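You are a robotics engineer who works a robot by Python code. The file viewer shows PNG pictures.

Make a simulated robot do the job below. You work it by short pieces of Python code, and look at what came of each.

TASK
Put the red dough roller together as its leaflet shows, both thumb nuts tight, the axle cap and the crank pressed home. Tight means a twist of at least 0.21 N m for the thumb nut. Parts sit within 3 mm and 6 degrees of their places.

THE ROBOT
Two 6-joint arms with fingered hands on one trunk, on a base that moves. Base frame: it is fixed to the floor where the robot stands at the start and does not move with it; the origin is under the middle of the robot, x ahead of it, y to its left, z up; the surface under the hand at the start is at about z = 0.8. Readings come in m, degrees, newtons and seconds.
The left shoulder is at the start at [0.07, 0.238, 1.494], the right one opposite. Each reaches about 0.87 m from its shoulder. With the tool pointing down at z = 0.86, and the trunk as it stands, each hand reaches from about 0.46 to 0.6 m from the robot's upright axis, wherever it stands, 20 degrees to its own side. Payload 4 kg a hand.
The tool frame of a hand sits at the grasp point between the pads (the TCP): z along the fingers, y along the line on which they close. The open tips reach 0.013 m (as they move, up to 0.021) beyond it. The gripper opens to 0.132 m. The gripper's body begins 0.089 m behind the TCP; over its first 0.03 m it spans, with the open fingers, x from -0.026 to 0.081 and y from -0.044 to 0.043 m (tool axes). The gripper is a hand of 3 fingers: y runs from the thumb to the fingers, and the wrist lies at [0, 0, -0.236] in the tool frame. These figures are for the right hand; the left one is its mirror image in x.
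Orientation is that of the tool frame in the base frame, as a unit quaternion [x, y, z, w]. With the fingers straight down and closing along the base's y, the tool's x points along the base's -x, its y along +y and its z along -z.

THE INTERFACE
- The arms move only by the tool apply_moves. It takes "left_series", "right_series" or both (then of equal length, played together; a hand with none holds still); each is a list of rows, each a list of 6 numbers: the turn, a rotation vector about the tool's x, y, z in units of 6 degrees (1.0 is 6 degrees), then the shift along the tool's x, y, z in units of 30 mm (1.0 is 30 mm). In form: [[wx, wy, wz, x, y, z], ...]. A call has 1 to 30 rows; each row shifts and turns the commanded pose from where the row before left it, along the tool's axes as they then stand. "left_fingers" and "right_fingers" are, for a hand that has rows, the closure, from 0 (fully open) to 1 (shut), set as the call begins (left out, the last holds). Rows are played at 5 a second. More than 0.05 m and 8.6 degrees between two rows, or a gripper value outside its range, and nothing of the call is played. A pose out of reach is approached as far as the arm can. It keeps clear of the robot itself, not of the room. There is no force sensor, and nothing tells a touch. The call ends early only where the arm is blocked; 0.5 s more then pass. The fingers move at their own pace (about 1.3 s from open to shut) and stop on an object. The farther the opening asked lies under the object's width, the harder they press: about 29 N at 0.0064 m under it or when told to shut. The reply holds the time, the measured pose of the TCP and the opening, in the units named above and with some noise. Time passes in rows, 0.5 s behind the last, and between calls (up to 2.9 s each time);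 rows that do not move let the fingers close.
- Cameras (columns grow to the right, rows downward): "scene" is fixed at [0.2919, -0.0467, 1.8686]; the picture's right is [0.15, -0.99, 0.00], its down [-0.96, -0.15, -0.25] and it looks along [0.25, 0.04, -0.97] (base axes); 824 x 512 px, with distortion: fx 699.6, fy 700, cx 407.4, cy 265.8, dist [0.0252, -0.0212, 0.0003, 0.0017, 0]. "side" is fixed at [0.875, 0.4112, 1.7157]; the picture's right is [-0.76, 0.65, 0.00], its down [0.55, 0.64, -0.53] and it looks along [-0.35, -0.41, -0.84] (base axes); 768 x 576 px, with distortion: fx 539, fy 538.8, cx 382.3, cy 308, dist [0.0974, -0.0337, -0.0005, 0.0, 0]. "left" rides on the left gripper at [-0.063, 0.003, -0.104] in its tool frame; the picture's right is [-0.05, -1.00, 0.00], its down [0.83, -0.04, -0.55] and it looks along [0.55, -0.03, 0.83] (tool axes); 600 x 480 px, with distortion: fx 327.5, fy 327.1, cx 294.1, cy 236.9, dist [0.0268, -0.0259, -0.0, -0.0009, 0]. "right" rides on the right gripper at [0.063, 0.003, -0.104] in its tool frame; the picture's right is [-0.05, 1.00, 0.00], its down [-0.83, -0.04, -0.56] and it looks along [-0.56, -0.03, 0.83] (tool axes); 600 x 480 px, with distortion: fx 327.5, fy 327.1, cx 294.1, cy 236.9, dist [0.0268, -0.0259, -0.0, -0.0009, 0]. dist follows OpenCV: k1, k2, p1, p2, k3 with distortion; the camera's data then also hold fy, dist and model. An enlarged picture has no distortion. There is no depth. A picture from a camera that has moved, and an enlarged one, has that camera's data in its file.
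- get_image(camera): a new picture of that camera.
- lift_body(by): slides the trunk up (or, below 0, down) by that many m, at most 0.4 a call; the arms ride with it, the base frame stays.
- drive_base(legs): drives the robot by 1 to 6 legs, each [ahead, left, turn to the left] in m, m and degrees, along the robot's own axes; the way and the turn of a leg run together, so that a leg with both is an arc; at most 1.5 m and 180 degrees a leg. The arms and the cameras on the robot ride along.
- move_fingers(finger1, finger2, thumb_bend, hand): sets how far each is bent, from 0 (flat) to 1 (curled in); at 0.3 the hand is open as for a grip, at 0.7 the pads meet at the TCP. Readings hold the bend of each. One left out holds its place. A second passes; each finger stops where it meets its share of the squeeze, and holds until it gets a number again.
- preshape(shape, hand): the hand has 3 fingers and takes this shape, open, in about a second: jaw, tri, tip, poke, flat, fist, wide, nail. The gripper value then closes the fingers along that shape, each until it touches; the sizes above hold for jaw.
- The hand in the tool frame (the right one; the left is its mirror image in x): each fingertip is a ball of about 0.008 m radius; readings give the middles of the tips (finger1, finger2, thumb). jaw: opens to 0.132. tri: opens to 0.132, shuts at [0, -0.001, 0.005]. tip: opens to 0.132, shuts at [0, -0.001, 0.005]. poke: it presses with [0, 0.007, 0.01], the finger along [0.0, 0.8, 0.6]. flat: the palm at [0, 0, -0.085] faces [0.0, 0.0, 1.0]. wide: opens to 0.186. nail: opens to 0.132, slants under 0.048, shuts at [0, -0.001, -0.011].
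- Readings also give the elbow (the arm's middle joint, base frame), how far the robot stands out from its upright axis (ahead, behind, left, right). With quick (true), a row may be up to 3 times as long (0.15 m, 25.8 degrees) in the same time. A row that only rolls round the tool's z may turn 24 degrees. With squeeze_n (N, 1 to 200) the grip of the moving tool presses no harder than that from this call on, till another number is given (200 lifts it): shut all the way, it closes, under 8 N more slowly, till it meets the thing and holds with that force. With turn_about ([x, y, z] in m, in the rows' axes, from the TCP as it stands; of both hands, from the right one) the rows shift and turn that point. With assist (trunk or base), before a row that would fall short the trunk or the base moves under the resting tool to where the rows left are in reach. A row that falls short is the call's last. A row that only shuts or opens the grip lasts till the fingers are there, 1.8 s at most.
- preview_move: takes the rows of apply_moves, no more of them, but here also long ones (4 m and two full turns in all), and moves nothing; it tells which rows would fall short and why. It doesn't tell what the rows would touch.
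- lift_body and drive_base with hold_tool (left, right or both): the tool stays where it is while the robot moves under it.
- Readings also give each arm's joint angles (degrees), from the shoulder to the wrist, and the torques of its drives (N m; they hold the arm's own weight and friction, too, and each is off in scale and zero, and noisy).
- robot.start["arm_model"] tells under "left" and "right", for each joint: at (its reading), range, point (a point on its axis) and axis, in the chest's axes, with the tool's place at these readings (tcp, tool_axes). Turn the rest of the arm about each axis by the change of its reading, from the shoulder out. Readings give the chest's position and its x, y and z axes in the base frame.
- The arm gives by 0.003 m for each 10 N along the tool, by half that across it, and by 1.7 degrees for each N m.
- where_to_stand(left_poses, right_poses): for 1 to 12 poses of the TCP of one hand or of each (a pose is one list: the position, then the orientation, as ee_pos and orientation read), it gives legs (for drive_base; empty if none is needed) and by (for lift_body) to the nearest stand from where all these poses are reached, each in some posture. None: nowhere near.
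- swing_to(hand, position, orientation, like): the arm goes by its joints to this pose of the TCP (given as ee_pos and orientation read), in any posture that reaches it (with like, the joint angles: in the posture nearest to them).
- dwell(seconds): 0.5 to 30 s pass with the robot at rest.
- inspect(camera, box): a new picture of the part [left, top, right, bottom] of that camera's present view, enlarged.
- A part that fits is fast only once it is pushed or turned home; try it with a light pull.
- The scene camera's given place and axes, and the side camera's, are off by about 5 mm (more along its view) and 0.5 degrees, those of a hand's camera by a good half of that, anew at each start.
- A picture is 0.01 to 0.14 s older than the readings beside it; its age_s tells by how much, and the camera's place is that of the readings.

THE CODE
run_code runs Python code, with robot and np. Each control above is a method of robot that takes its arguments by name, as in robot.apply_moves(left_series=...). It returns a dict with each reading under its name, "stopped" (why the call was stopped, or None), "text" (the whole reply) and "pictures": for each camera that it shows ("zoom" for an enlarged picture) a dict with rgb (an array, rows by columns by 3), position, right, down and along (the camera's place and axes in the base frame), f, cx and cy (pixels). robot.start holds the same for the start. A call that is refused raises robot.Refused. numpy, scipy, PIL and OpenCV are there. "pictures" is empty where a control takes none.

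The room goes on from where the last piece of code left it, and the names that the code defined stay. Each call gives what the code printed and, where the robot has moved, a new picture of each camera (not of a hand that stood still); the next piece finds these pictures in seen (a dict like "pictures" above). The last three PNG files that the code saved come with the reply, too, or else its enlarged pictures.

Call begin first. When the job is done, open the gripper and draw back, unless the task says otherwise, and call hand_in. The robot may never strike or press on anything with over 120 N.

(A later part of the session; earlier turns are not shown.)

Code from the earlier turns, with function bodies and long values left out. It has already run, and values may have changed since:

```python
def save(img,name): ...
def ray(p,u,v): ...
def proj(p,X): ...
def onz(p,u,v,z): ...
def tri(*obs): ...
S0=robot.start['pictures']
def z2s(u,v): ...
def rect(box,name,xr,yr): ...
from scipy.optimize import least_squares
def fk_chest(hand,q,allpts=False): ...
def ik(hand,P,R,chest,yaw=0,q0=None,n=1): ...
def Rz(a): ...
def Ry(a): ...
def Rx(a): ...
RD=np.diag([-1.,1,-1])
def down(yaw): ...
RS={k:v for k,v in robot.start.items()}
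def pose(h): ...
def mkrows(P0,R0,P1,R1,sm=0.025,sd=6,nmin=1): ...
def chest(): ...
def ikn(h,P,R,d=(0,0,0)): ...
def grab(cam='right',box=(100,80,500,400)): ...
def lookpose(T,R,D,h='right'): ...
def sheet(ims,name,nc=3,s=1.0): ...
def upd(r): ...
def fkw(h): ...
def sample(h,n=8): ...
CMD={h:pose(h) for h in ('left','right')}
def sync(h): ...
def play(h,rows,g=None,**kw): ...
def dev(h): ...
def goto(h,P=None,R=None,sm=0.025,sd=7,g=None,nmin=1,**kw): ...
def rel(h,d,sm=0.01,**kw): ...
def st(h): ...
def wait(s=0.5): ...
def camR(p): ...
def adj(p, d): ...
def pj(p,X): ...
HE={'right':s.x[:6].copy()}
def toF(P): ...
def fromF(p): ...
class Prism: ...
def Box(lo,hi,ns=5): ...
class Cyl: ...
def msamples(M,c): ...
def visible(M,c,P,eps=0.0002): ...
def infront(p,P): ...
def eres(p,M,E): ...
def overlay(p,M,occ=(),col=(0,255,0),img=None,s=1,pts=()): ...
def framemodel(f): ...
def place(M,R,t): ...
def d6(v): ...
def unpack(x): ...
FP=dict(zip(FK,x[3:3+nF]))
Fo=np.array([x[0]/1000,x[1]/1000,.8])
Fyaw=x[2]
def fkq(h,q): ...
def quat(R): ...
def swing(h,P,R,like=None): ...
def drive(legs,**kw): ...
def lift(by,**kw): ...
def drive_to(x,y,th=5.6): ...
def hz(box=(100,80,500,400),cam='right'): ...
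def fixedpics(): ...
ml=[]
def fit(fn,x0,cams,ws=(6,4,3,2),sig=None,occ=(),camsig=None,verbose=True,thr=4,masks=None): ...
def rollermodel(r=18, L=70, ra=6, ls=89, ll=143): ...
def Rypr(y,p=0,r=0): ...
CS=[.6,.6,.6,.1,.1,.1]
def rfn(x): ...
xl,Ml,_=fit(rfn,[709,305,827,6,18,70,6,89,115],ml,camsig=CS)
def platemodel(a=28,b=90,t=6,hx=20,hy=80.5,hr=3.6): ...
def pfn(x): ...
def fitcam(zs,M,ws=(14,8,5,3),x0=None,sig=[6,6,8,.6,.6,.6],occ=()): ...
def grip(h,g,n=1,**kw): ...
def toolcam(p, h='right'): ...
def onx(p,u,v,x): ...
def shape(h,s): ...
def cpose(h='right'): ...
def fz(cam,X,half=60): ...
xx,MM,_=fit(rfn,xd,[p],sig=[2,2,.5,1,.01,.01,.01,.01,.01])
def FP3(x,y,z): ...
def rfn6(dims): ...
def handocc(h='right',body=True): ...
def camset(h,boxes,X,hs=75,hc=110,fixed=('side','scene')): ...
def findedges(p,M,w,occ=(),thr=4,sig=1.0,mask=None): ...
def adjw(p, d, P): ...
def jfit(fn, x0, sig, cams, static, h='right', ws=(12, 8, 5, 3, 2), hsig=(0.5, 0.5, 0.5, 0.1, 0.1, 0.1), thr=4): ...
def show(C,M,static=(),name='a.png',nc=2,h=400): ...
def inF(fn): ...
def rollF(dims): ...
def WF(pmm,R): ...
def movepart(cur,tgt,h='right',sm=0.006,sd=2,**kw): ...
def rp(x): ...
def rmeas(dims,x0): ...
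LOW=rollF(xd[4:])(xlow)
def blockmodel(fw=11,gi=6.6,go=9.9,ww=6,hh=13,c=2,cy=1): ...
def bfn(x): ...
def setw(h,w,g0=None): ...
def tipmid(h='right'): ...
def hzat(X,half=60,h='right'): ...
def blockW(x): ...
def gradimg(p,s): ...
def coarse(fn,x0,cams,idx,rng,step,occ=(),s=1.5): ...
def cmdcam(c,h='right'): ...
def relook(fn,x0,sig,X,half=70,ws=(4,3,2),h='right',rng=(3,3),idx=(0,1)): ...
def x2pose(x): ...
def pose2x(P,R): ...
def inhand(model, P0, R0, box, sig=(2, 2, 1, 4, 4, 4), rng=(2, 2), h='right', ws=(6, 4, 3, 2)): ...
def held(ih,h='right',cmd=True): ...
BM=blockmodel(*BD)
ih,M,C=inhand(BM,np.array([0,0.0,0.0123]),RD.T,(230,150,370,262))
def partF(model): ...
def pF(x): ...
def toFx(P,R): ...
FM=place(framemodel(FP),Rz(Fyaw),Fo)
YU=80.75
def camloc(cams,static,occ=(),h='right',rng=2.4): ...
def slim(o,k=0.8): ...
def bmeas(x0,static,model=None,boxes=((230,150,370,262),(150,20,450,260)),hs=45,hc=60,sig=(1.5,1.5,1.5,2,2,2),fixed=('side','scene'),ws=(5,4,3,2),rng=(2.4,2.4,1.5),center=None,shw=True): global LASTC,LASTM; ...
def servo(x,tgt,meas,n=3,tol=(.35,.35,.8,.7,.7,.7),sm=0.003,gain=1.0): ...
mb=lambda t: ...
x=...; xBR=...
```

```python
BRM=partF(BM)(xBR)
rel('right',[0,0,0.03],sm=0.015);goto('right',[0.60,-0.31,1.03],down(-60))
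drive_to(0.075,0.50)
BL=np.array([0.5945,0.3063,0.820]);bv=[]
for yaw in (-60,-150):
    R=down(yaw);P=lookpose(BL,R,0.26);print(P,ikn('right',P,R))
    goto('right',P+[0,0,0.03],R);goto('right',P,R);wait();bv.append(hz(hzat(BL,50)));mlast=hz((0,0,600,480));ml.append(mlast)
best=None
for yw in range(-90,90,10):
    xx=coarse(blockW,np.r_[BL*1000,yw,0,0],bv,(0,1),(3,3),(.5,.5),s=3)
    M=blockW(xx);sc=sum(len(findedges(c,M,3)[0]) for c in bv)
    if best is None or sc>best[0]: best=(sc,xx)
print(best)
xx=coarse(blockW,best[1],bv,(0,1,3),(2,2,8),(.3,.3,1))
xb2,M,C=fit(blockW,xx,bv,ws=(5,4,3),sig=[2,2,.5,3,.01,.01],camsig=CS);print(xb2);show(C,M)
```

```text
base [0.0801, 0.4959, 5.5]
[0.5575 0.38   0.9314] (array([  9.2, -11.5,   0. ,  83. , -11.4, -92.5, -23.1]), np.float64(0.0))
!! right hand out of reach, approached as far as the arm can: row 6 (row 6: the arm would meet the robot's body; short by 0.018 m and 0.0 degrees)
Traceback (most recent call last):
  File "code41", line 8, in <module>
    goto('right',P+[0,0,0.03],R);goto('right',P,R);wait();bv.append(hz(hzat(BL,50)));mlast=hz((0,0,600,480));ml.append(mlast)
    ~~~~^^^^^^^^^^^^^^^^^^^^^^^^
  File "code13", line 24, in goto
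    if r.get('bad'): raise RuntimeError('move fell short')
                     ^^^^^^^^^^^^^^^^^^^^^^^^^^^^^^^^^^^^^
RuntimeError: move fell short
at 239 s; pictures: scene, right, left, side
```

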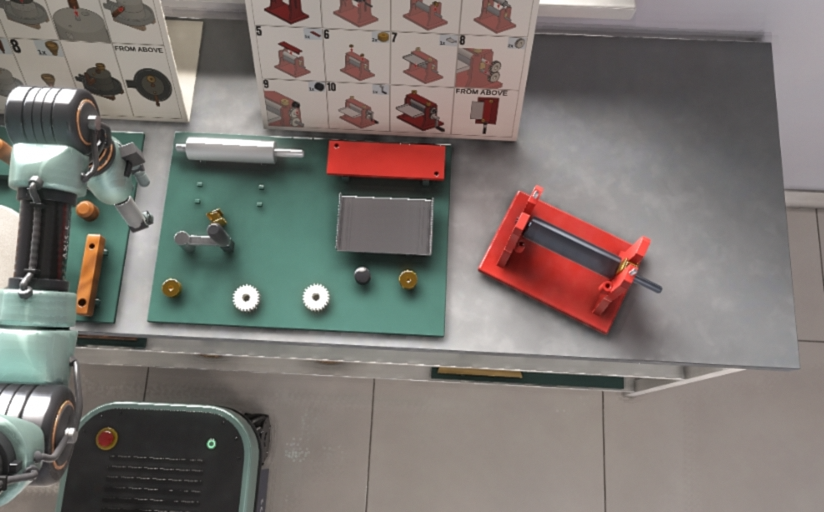

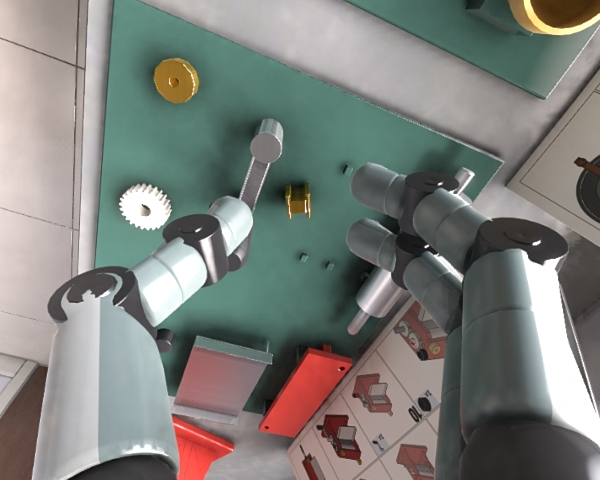

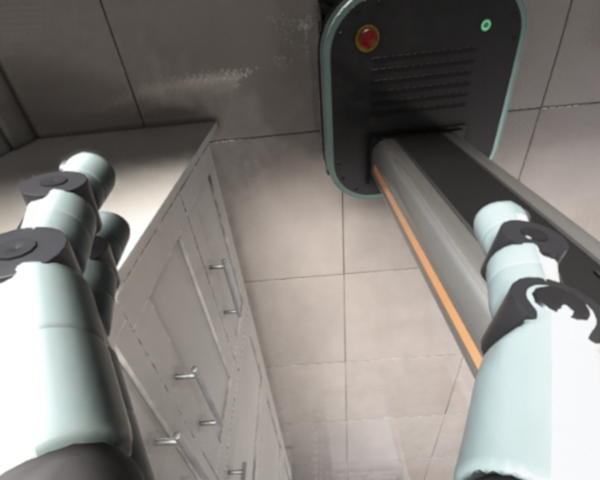

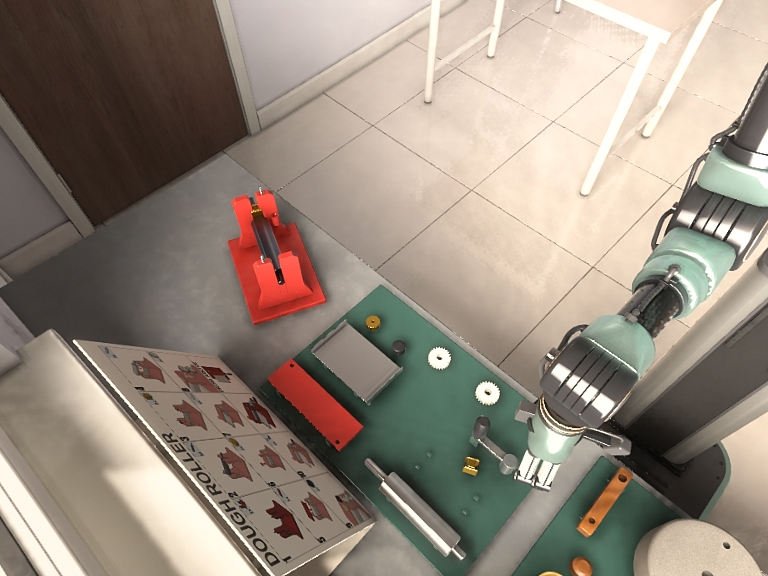

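```python
bv=[hz(hzat(BL,40))]
for yaw in (-150,):
    R=down(yaw);P=lookpose(BL,R,0.26);goto('right',P+[0,0,0.03],R);goto('right',P,R);wait();bv.append(hz(hzat(BL,50)))
xx=coarse(blockW,np.r_[BL*1000,-58,0,0],bv,(0,1,3),(4,4,10),(.4,.4,1.5))
xb2,M,C=fit(blockW,xx,bv,ws=(5,4,3),sig=[2,2,.5,3,.01,.01],camsig=CS);print(xb2);show(C,M)
Bc=xb2[:3]/1000;Rg=down(xb2[3]-90);print(Rg[:,1],Rg.T@(np.array([0.5551,0.2804,0.8978])-Bc),Rg.T@(np.array([0.5487,0.3436,0.844])-Bc))
```

```text
n [184, 130] med [0.62, 0.67]
[594.7958 305.7959 819.7873 -57.8396  -0.      -0.0003]
[ 0.5323 -0.8466  0.    ] [-0.0471  0.0004 -0.078 ] [-0.0189 -0.0565 -0.0242]
at 243 s; pictures: scene, right, side, a.png
```

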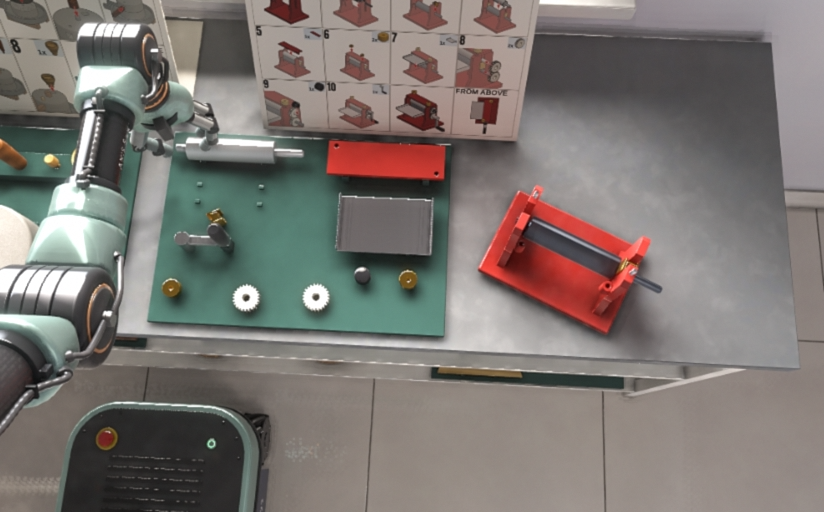

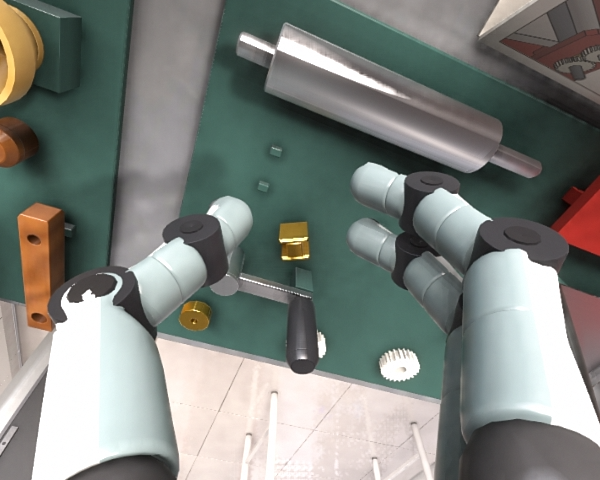

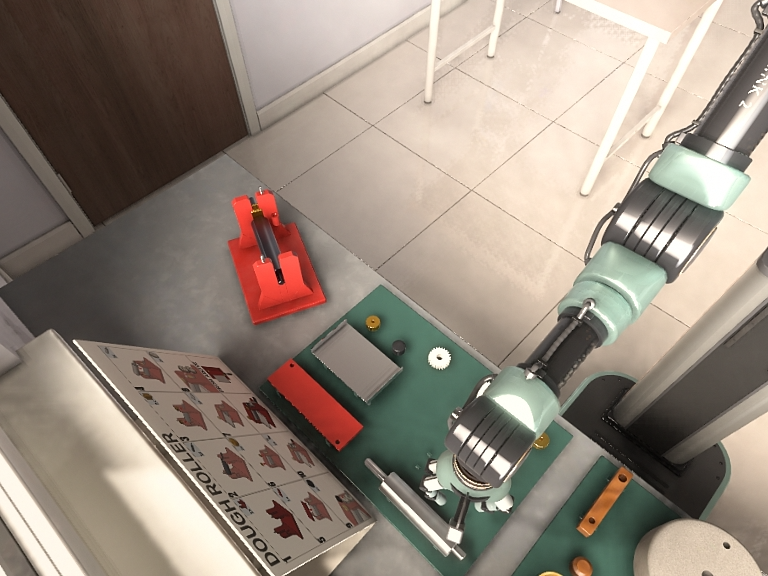

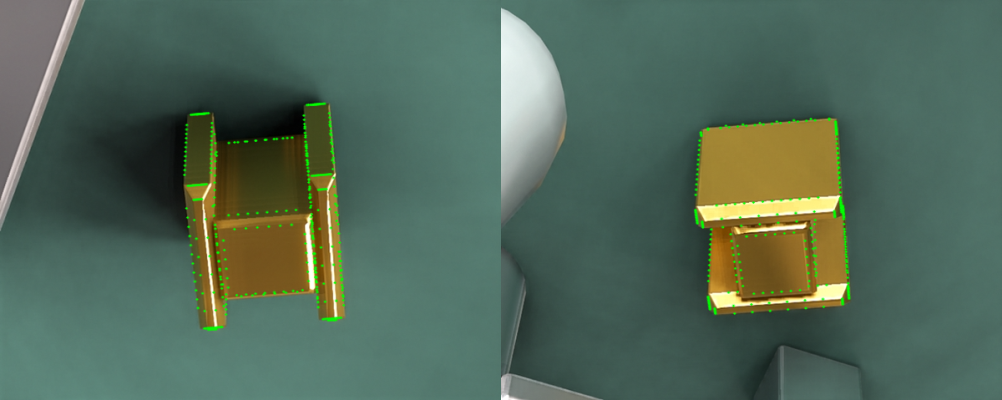

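```python
lift(-0.04,hold_tool='right')
setw('right',0.030)
goto('right',Bc+[0,0,0.11],Rg);G=Bc+[0,0,0.0068]-Rg@tipmid()
goto('right',G+[0,0,0.02],Rg,sm=0.012);wait();st('right')
x,M,C=relook(blockW,xb2,[2,2,.3,2,.01,.01],Bc);print(x-xb2)
G=np.r_[x[:2]/1000,Bc[2]]+[0,0,0.0068]-Rg@tipmid()
goto('right',G+[0,0,0.013],Rg,sm=0.005);goto('right',G,Rg,sm=0.004);wait();st('right')
a=hz((190,130,430,322))
grip('right',1.0,squeeze_n=8);wait(1);print(RS['right_gripper_width'],RS['right_fingertips'])
b=hz((190,130,430,322))
rel('right',[0,0,0.012],sm=0.004);wait();st('right');print(RS['right_fingertips'])
c=hz((190,130,430,322))
sheet([overlay(C[0],M),a['rgb'],b['rgb'],c['rgb']],'a.png',4,0.7)
```

```text
chest [0.081, 0.4961, 1.4498]
g 0.773 w 0.0298 [[0.0116, 0.0235, 0.0052], [-0.0123, 0.0231, 0.0061], [-0.0002, -0.0241, 0.0038]]
right P [0.5979 0.3054 0.8497] eul [-147.7    0.     0.3] dev [ 2.7 -0.2 -1.6] [-0.19 -0.17  0.11] w 0.0298 q [15.1, 0.5, 0.0, 69.1, 0.3, -84.0, 63.5] tq [8.24, 0.45, 0.57, 3.78, 0.14, 0.12, -0.05]
n [106] med [0.42]
[-3.2055  1.8521  0.2942 -0.0868 -0.     -0.0002]
right P [0.5921 0.3068 0.8298] eul [-147.7    0.     0.3] dev [ 0.1 -0.7 -1.5] [-0.19 -0.17  0.11] w 0.0298 q [15.3, 0.2, 0.0, 65.1, 0.0, -80.2, 63.6] tq [8.01, 0.89, 0.54, 3.95, 0.05, 0.09, -0.07]
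g 1.0 w 0.0147 tips [[0.0126, 0.0147, 0.0052], [-0.0119, 0.0152, 0.0055], [-0.0009, -0.0164, 0.004]] bend [0.66, 0.66, 0.65]
0.0143 [[0.0127, 0.0135, 0.0055], [-0.0119, 0.0152, 0.0055], [-0.0009, -0.0164, 0.004]]
right P [0.5933 0.3067 0.8408] eul [-147.7    0.     0.3] dev [ 1.3 -0.8 -2.5] [-0.19 -0.17  0.11] w 0.0142 q [14.9, 0.2, 0.0, 67.9, 0.0, -82.6, 63.6] tq [8.77, 0.26, 0.41, 4.06, 0.1, 0.14, -0.06]
[[0.0127, 0.0135, 0.0055], [-0.0119, 0.0152, 0.0055], [-0.0009, -0.0164, 0.004]]
at 257 s; pictures: scene, right, left, side, a.png
```

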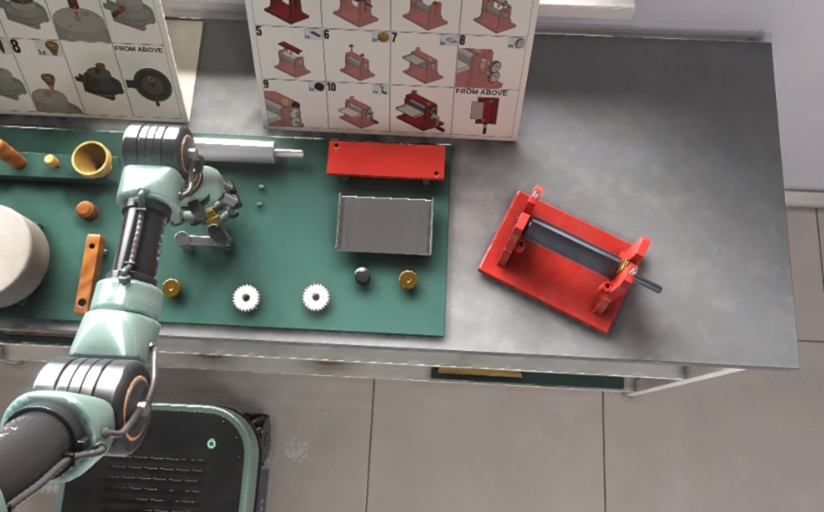

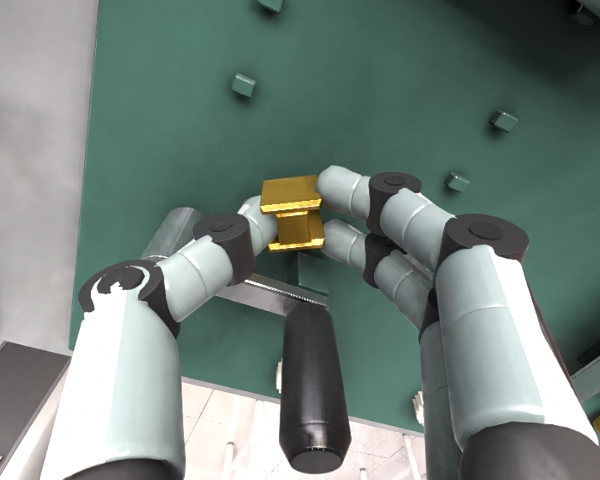

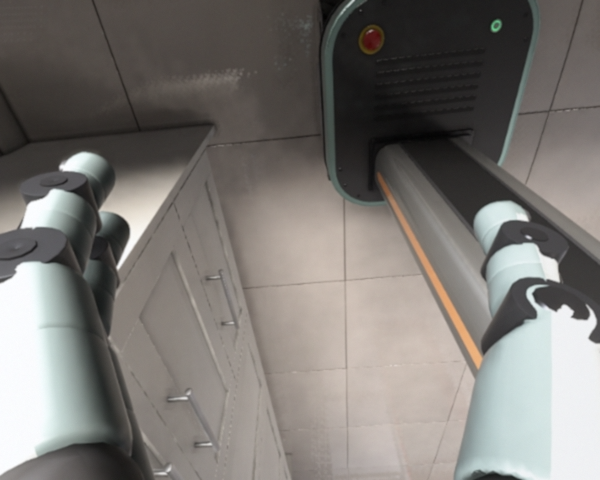

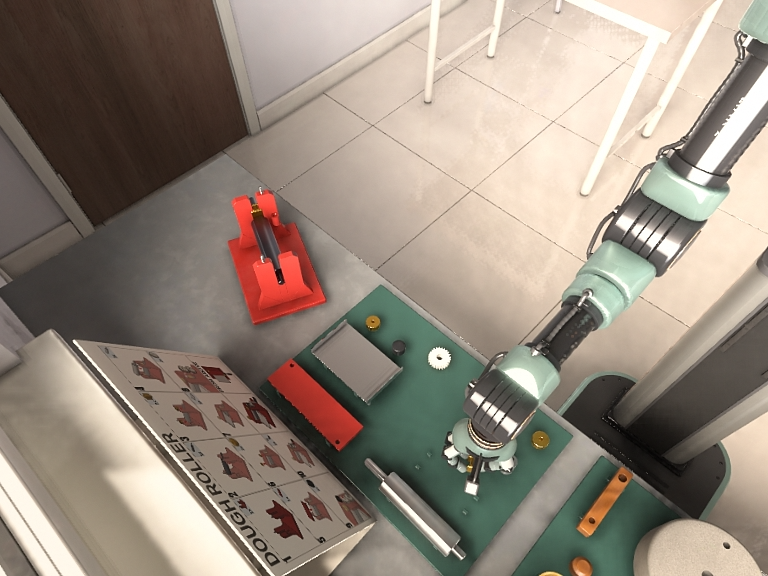

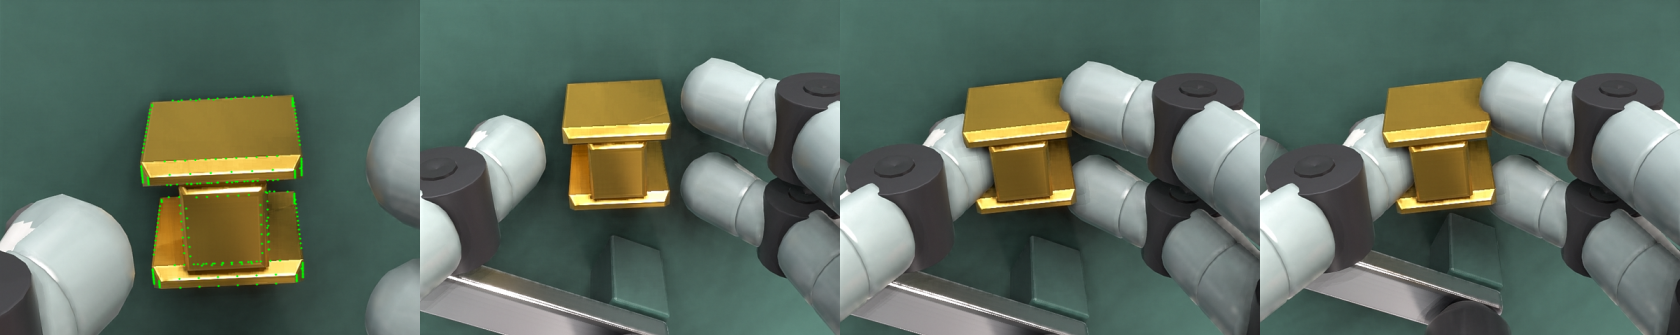

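```python
def resync(h='right'):
    P,R=cpose(h);CMD[h]=(P,pose(h)[1])
rel('right',[0,0,0.095],sm=0.012);wait();resync()
ih,M,C=inhand(BM,np.array([0,0.0,0.0125]),RD.T@Rz(90),(230,150,370,262),sig=(2,2,.5,3,3,6))
T=np.array([0.60,0.195,0.820])
movepart(held(ih),(T+[0,0,0.10],Rz(-90)),sm=0.02,sd=6);movepart(held(ih),(T+[0,0,0.012],Rz(-90)),sm=0.012);wait();st('right');resync()
movepart(held(ih),(T+[0,0,-0.0005],Rz(-90)),sm=0.003);wait();st('right')
grip('right',0.74);wait();rel('right',[0,0,0.04],sm=0.006)
bv=[hz(hzat(T,50))]
Rg=down(-90);goto('right',T+[0,0,0.06],Rg);wait();resync();bv.append(hz(hzat(T,50)))
xx=coarse(blockW,np.r_[T*1000,-90,0,0],bv,(0,1,3),(4,4,10),(.4,.4,1.5))
xb2,M,C=fit(blockW,xx,bv,ws=(5,4,3),sig=[2,2,.5,3,.01,.01],camsig=CS);print(xb2);show(C,M)
```

```text
n [24] med [0.41]
in hand [ 0.6389  0.976  12.3887  0.7666 -1.2285 -0.4475]
right P [0.598  0.1944 0.845 ] eul [179.5   1.3   0.7] dev [-1.1 -1.7  0.6] [ 0.08 -0.03 -0.01] w 0.0141 q [13.8, 13.7, 0.0, 67.6, 12.7, -80.7, 91.3] tq [8.36, 5.82, 0.09, 4.01, 0.12, 0.12, -0.03]
right P [0.5985 0.197  0.8322] eul [179.4   1.3   0.7] dev [-0.6  0.9  0.3] [ 0.08 -0.03 -0.12] w 0.0141 q [14.7, 12.9, 0.0, 64.1, 12.0, -78.1, 90.9] tq [7.83, 5.4, 0.47, 3.87, 0.11, 0.15, -0.03]
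g 0.74 w 0.0349 tips [[0.0118, 0.0253, 0.0055], [-0.0123, 0.025, 0.0053], [-0.0004, -0.027, 0.0044]] bend [0.6, 0.6, 0.59]
n [29, 51] med [0.65, 0.63]
[ 603.6143  199.1468  820.0317 -100.3349   -0.0001   -0.0001]
at 273 s; pictures: scene, right, side, a.png
```

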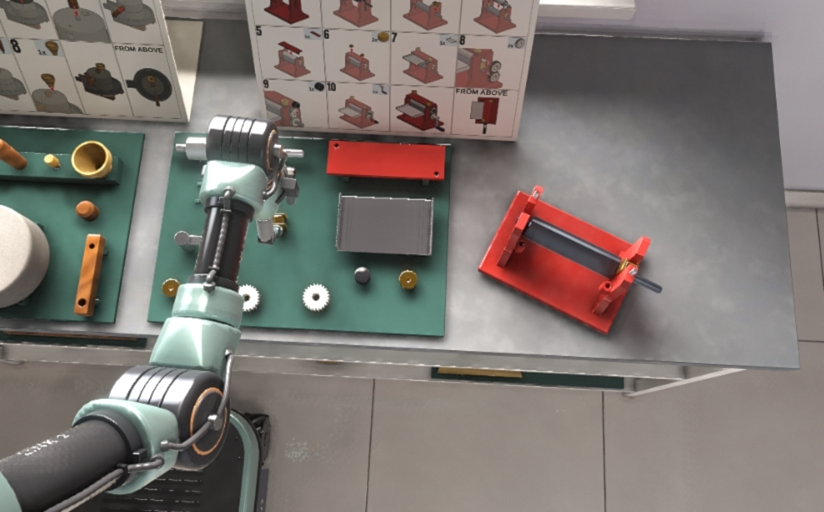

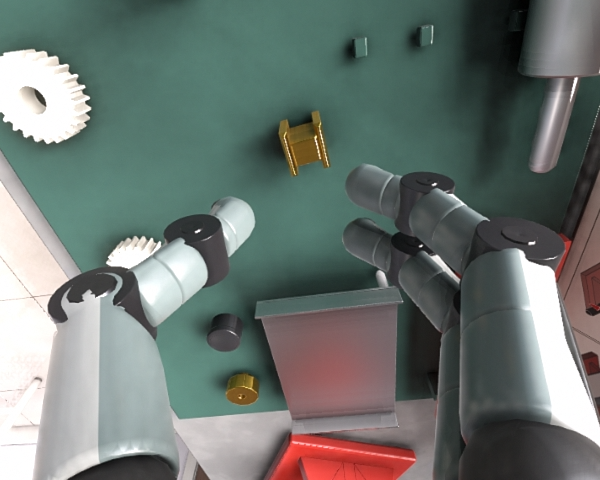

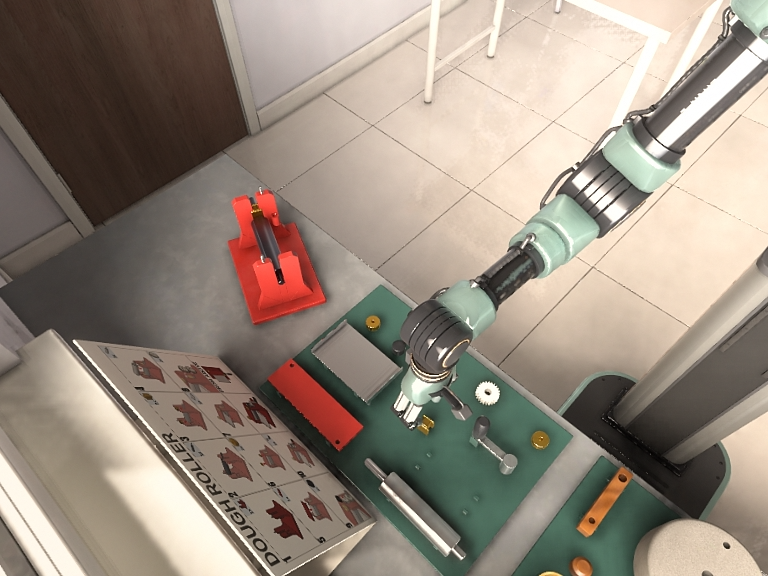

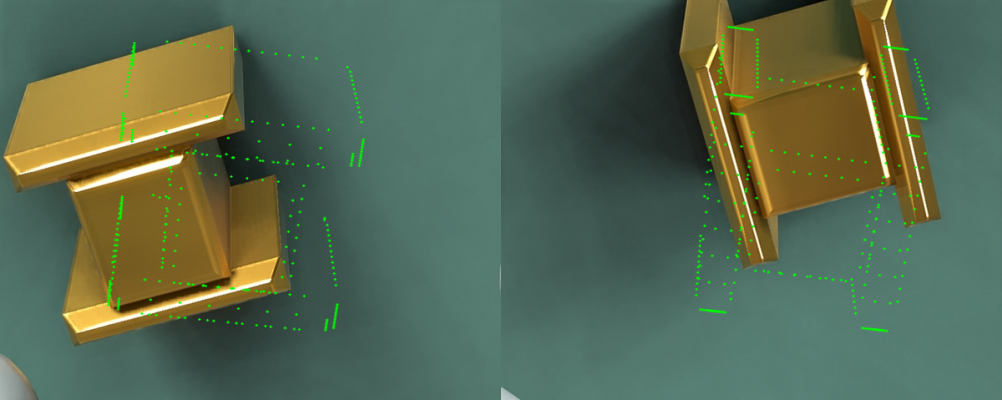

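```python
Xb,e=tri((bv[0],155*1.2,235*1.2),(bv[1],311*1.2,150*1.2));print(Xb,e)
bv[1]=hz(hzat(Xb-[0,0,.012],50))
xx=coarse(blockW,np.r_[Xb[:2]*1000,820,-77,0,0],bv,(0,1,3),(3,3,8),(.4,.4,1.))
xb2,M,C=fit(blockW,xx,bv,ws=(5,4,3),sig=[2,2,.5,3,1,1],camsig=CS);print(xb2);show(C,M)
```

```text
[0.604  0.2063 0.8336] [0.0001, 0.0001]
n [130, 157] med [0.44, 0.58]
[604.3699 206.724  819.8367 -77.9023  -0.0927   0.2441]
at 273 s; pictures: a.png
```

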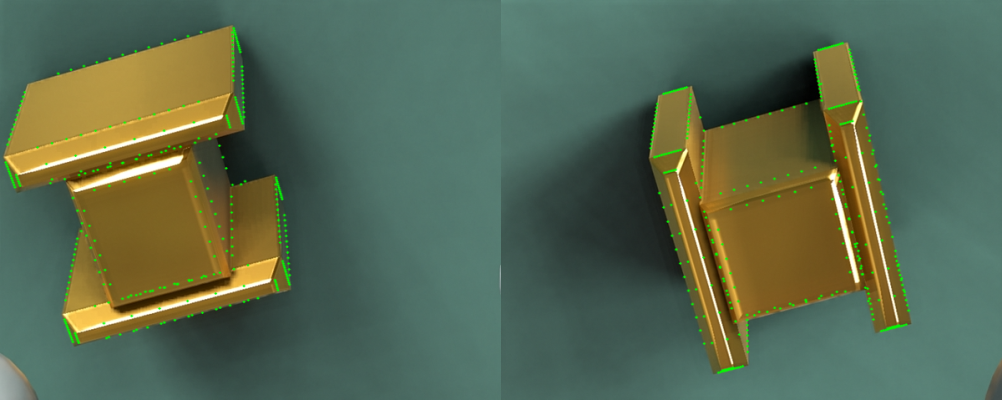

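```python
Bc=xb2[:3]/1000;Rg=down(xb2[3]);xb2[4:]=0
setw('right',0.030);G=Bc+[0,0,0.0078]-Rg@tipmid()
goto('right',G+[0,0,0.018],Rg,sm=0.01);wait();st('right')
x,M,C=relook(blockW,xb2,[2,2,.3,2,.01,.01],Bc);print(x-xb2)
G=np.r_[x[:2]/1000,Bc[2]]+[0,0,0.0078]-Rg@tipmid()
goto('right',G+[0,0,0.012],Rg,sm=0.005);goto('right',G,Rg,sm=0.004);wait()
grip('right',1.0,squeeze_n=12);wait(1)
rel('right',[0,0,0.03],sm=0.006);wait();st('right');print(RS['right_fingertips'])
ih,M,C=inhand(BM,np.array([0,0.0,0.0123]),RD.T,(230,150,370,262));show(C,M,name='b.png')
assert RS['right_gripper_width']>0.012 and abs(ih[0][2]-0.0125)<0.003
rel('right',[0,0,0.10],sm=0.02);lift(0.04);goto('right',[0.60,0.24,1.02],down(-50));drive_to(0.11,0.03)
movepart(held(ih),WF([0,YU,185],np.eye(3)),sm=0.015,sd=6);wait();resync();movepart(held(ih),WF([0,YU,166],np.eye(3)));wait();st('right')
x=bmeas([0,YU,166,0,0,0],FM+LOW+BRM)
```

```text
g 0.773 w 0.029 [[0.0121, 0.023, 0.0062], [-0.0124, 0.0233, 0.0053], [0.0005, -0.0239, 0.0039]]
right P [0.6047 0.2068 0.8497] eul [-77.9   0.1  -0.2] dev [-0.1  0.2 -0.8] [ 0.05  0.25 -0.01] w 0.029 q [16.2, 12.4, 0.0, 65.7, 12.0, -82.6, -11.4] tq [8.69, 5.07, 0.36, 3.5, 0.12, 0.11, -0.01]
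n [148] med [0.58]
[-1.6659 -0.0819  0.0407  0.0416 -0.0002  0.0001]
g 1.0 w 0.0149 tips [[0.0119, 0.0159, 0.0045], [-0.0113, 0.0153, 0.0051], [0.0004, -0.0153, 0.004]] bend [0.65, 0.65, 0.66]
right P [0.6037 0.2066 0.8627] eul [-77.9   0.1  -0.2] dev [0.6 0.1 0.2] [ 0.05  0.25 -0.01] w 0.0151 q [15.4, 12.9, 0.0, 69.0, 12.5, -85.0, -10.9] tq [9.09, 4.88, 0.27, 3.85, 0.13, 0.11, -0.09]
[[0.0119, 0.0159, 0.0045], [-0.0113, 0.0153, 0.0051], [0.0004, -0.0153, 0.004]]
n [70] med [0.58]
in hand [-0.4385 -0.3149 12.5234  0.4913 -0.8424 -1.3253]
chest [0.0813, 0.4945, 1.4854]
base [0.1113, 0.0281, 6.2]
right P [ 0.6361 -0.165   0.9792] eul [-19.9   1.    0.6] dev [-1.  -0.5  0.7] [0.21 0.13 0.39] w 0.0151 q [16.1, 2.2, 0.0, 84.5, 3.3, -101.2, -64.1] tq [8.73, 1.09, 0.59, 3.93, 0.12, 0.04, -0.04]
camloc [-0.75 -0.5   1.53  0.07  0.1  -0.1 ] [42, 181]
n [98, 108, 3, 0] med [0.55, 0.28, 0.22, None] cam [-0.02  0.01  0.05  0.01  0.   -0.01] sd [0.14 0.07 0.26 0.25 0.21 0.29]
part [  0.82  80.29 167.29  -0.18   0.74   0.45]
at 296 s; pictures: scene, right, left, side, b.png, a.png
```

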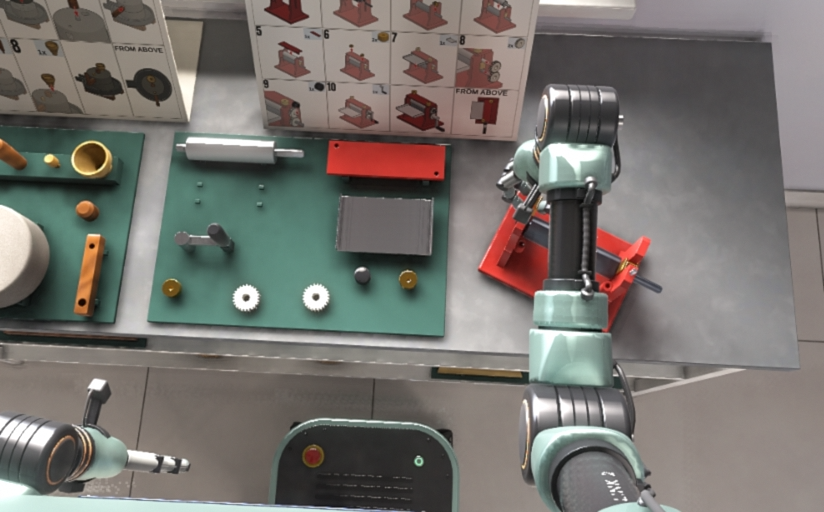

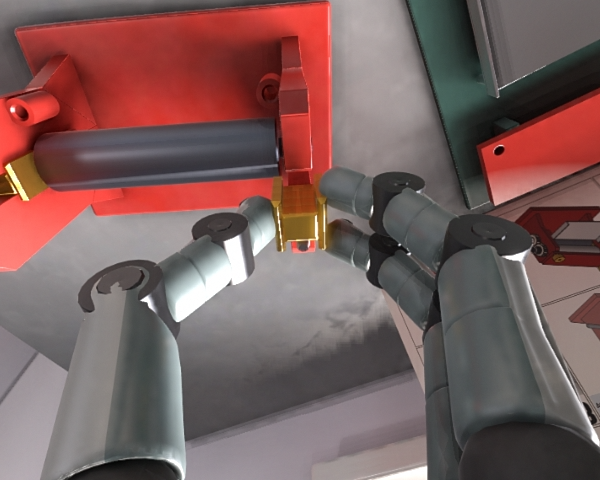

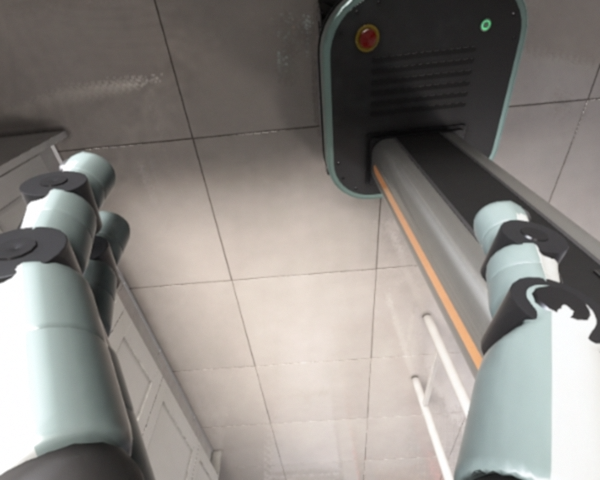

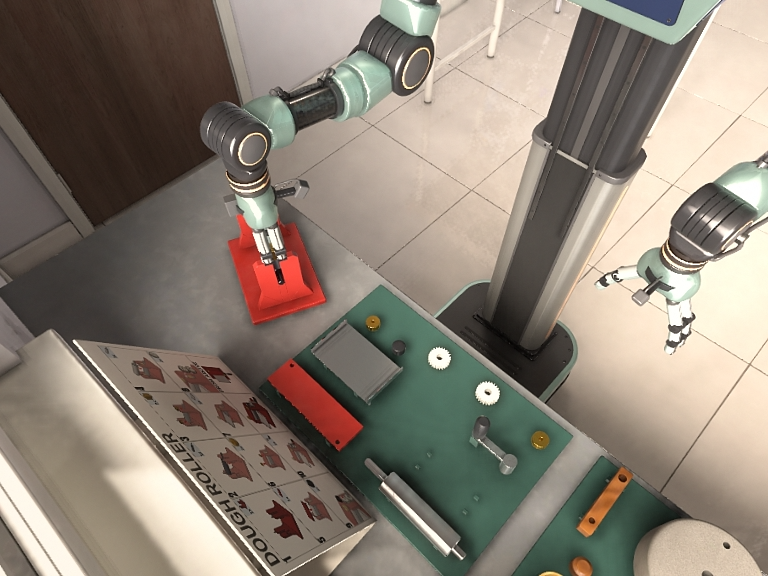

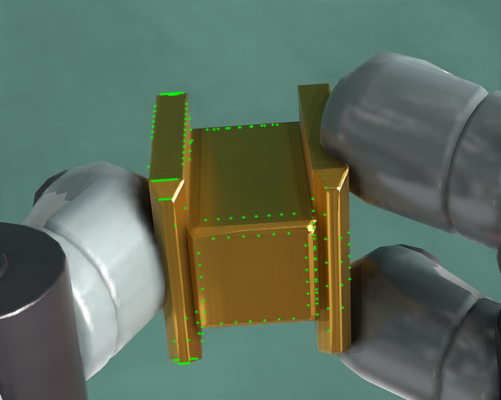

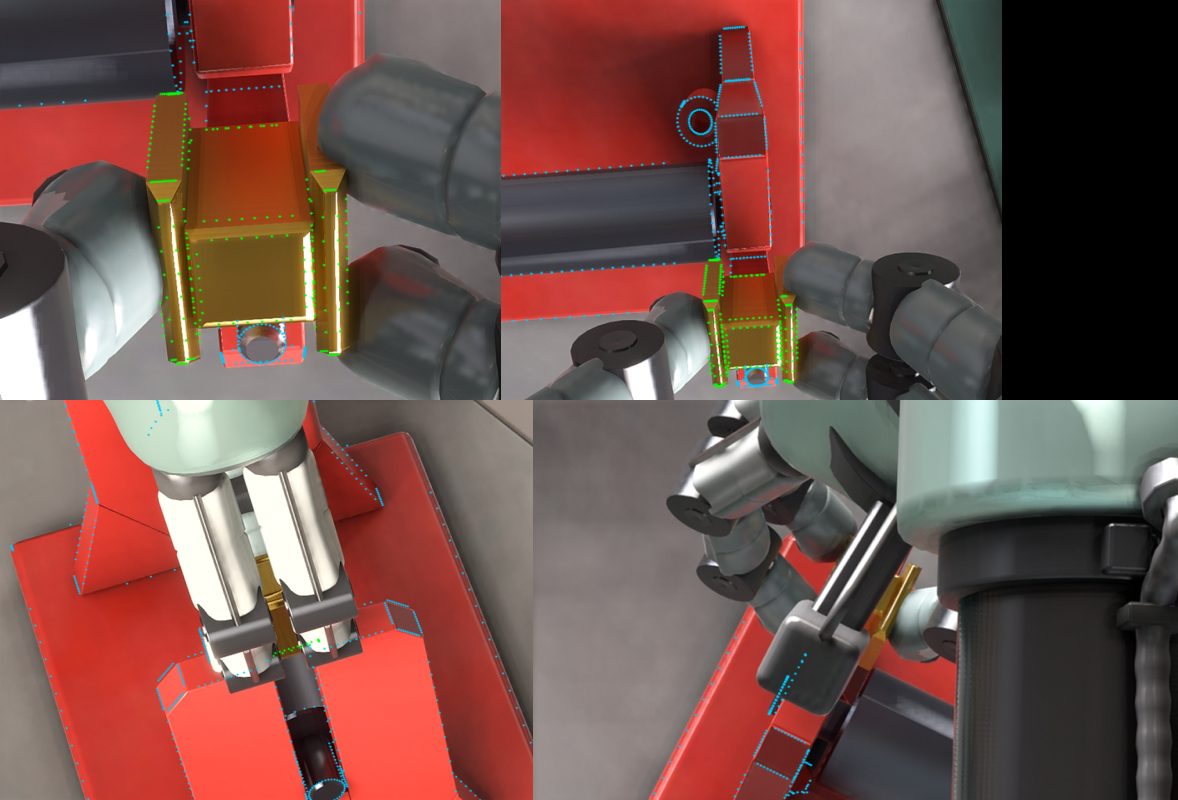

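```python
ST=FM+LOW+BRM
mb=lambda t: bmeas(t,ST,shw=False)
x=servo(x,[0,YU,162.8,0,0,0],mb,n=2,tol=(.6,.45,1,.8,.8,.8),gain=.6)
ok=True
for zt in (152,128):
    t=np.array([0,YU,zt,0,0,0]);t[:2]=(t[:2]+x[:2])/2;movepart(pF(x),pF(t),sm=0.003);wait();x=bmeas(t,ST)
    if abs(x[2]-zt)>2 or abs(x[3:]).max()>3: ok=False;break
if ok:
    rel('right',[0,0,-(x[2]-104.5)/1000],sm=0.004);wait();st('right')
    grip('right',0.72);wait()
    rel('right',[0,0,0.085],sm=0.01);wait()
    x=bmeas([0,YU,101.5,0,0,0],ST,boxes=(hzat(FP3(0,YU,101),60),(150,20,450,260)));xBL=x.copy()
```

```text
camloc [-0.76  0.09  1.02  0.1   0.07 -0.15] [46, 181]
n [104, 111, 1, 0] med [0.54, 0.28, 0.2, None] cam [-0.    0.    0.05  0.01  0.   -0.01] sd [0.14 0.07 0.26 0.24 0.21 0.28]
part [  0.56  80.65 162.7   -0.21  -0.14  -0.23]
camloc [-0.24  1.77  0.27  0.09 -0.03 -0.11] [30, 153]
n [90, 99, 4, 0] med [0.43, 0.28, 0.95, None] cam [-0.02  0.01  0.02  0.01 -0.   -0.  ] sd [0.14 0.07 0.27 0.26 0.22 0.32]
part [ -0.15  80.89 150.15  -0.15   0.14  -0.14]
camloc [-0.62  0.8   0.27  0.02 -0.02 -0.03] [16, 124]
n [72, 76, 4, 0] med [0.65, 0.44, 0.78, None] cam [-0.01  0.   -0.02  0.   -0.   -0.  ] sd [0.17 0.09 0.28 0.32 0.31 0.42]
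part [ -0.41  81.02 128.11   0.25   0.06   0.13]
right P [ 0.6358 -0.1627  0.9173] eul [-19.3   0.1   0.6] dev [-0.3  1.  -0.3] [ 0.13 -0.06  0.43] w 0.015 q [15.5, 1.5, 0.0, 74.4, 2.0, -89.8, -65.0] tq [8.59, 1.26, 0.34, 4.09, 0.28, 0.08, 0.01]
g 0.72 w 0.0352 tips [[0.0113, 0.0271, 0.0062], [-0.0124, 0.0255, 0.0049], [0.0006, -0.0273, 0.0038]] bend [0.59, 0.59, 0.59]
camloc [ 0.03  0.31  0.03  0.04 -0.01 -0.06] [65, 220]
n [76, 87, 77, 52] med [0.47, 0.51, 0.44, 0.21] cam [-0.02 -0.01 -0.02  0.    0.   -0.  ] sd [0.06 0.06 0.18 0.25 0.29 0.33]
part [ -0.61  80.88 102.29   0.59   0.     0.94]
at 308 s; pictures: scene, right, side, a.png
```

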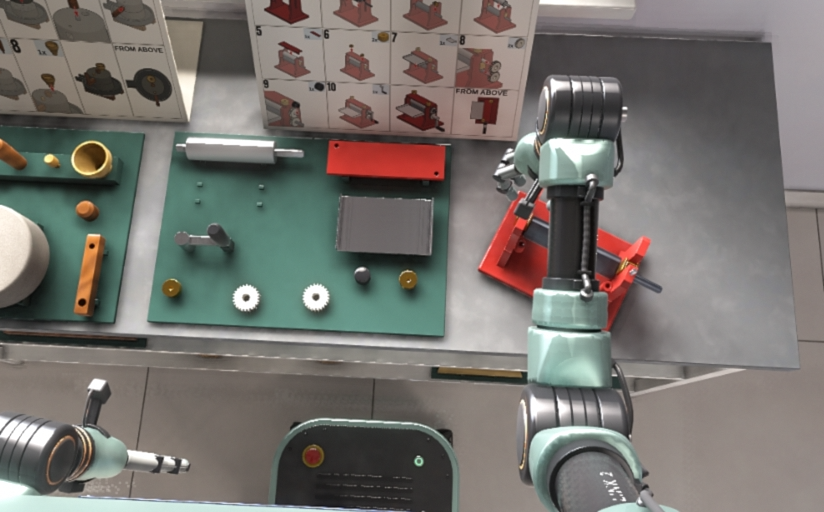

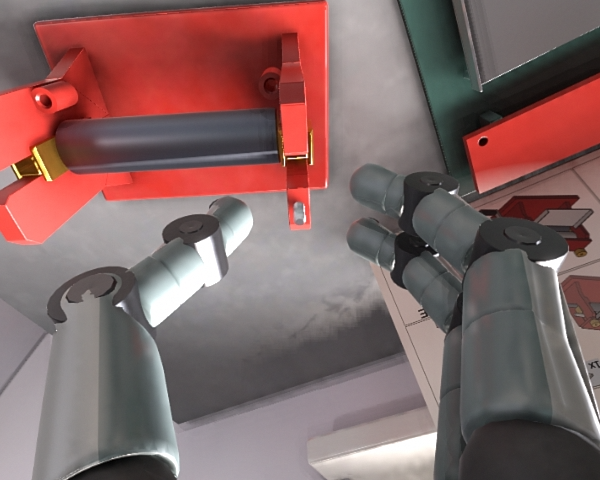

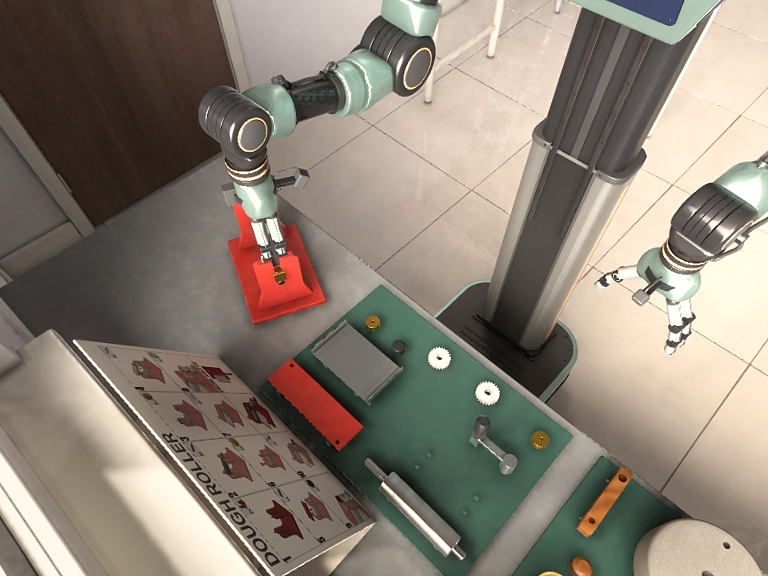

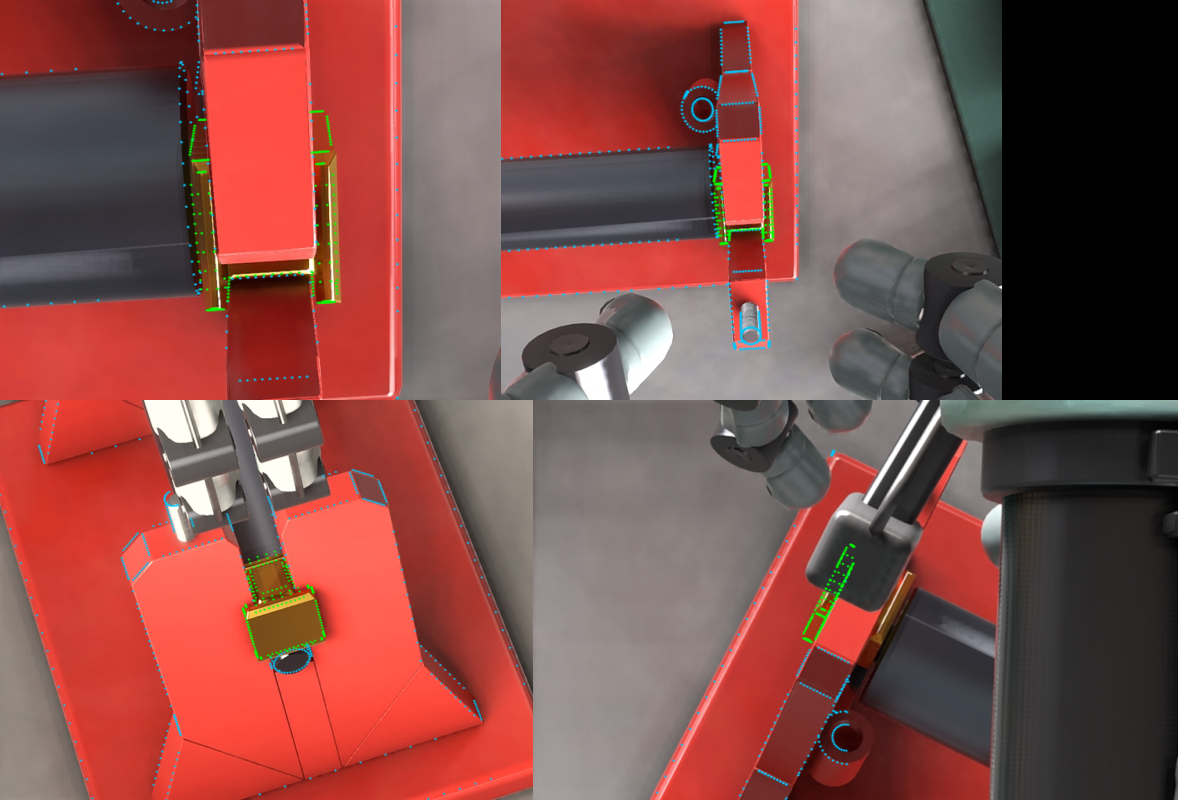

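```python
BLM=partF(BM)(xBL);ST=FM+LOW+BRM+BLM
sd0=adj(S0['side'],HE['side']);sc_0=adj(S0['scene'],HE['scene'])
LB=onz(sc_0,519,140,0.802);LL=onz(sc_0,265,127,0.802);e=(LL-LB)/np.linalg.norm(LL-LB)
o,d=ray(sd0,75,341);LT=o+d*((LB-o)@e)/(d@e);print(LB,LL,LT,np.degrees(np.arctan2(np.linalg.norm((LT-LB)[:2]),LT[2]-LB[2])))
goto('right',[0.62,-0.17,1.03],down(-84))
drive_to(0.085,0.50)
goto('right',[0.62,0.30,1.00],down(-84.3));lift(-0.06);lift(-0.07,hold_tool='right');wait();rel('right',[0.01,0,0]);resync()
setw('right',0.047)
G=xl[:3]/1000+Rz(xl[3])@[0,-0.002,0]+[0,0,0.003];Rg=down(xl[3]-90);print(ikn('right',G,Rg))
goto('right',G+[0,0,0.10],Rg,sm=0.015);goto('right',G+[0,0,0.04],Rg,sm=0.012);wait();st('right')
x,M,C=relook(rfn,xl,[2,2,.3,1,.01,.01,.01,.01,.01],G,half=290,rng=(4,4));print((x-xl)[:4]);show(C,M)
```

```text
[ 0.8069 -0.1536  0.802 ] [0.7676 0.2655 0.802 ] [ 0.9556 -0.1397  1.0508] 30.96701271019172
base [0.0876, 0.505, 6.1]
chest [0.0876, 0.502, 1.4262]
chest [0.0891, 0.504, 1.3586]
g 0.644 w 0.0453 [[0.0125, 0.0323, 0.0061], [-0.0122, 0.0318, 0.0058], [0.0, -0.0316, 0.0053]]
(array([ 37.2,   3. ,   0. ,  47.6,   2.4, -85. ,  -1.6]), np.float64(0.0))
right P [0.709  0.3033 0.8695] eul [-84.3   0.1   0.4] dev [-0.6  1.3  0.9] [ 0.1  -0.4  -0.03] w 0.0454 q [34.7, 3.2, 0.0, 59.7, 2.6, -93.9, -1.0] tq [11.54, 2.23, 0.31, 4.12, 0.11, 0.08, -0.04]
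n [59] med [0.24]
[-0.8089  2.0091 -0.0771  0.0728]
at 327 s; pictures: scene, right, left, side, a.png
```

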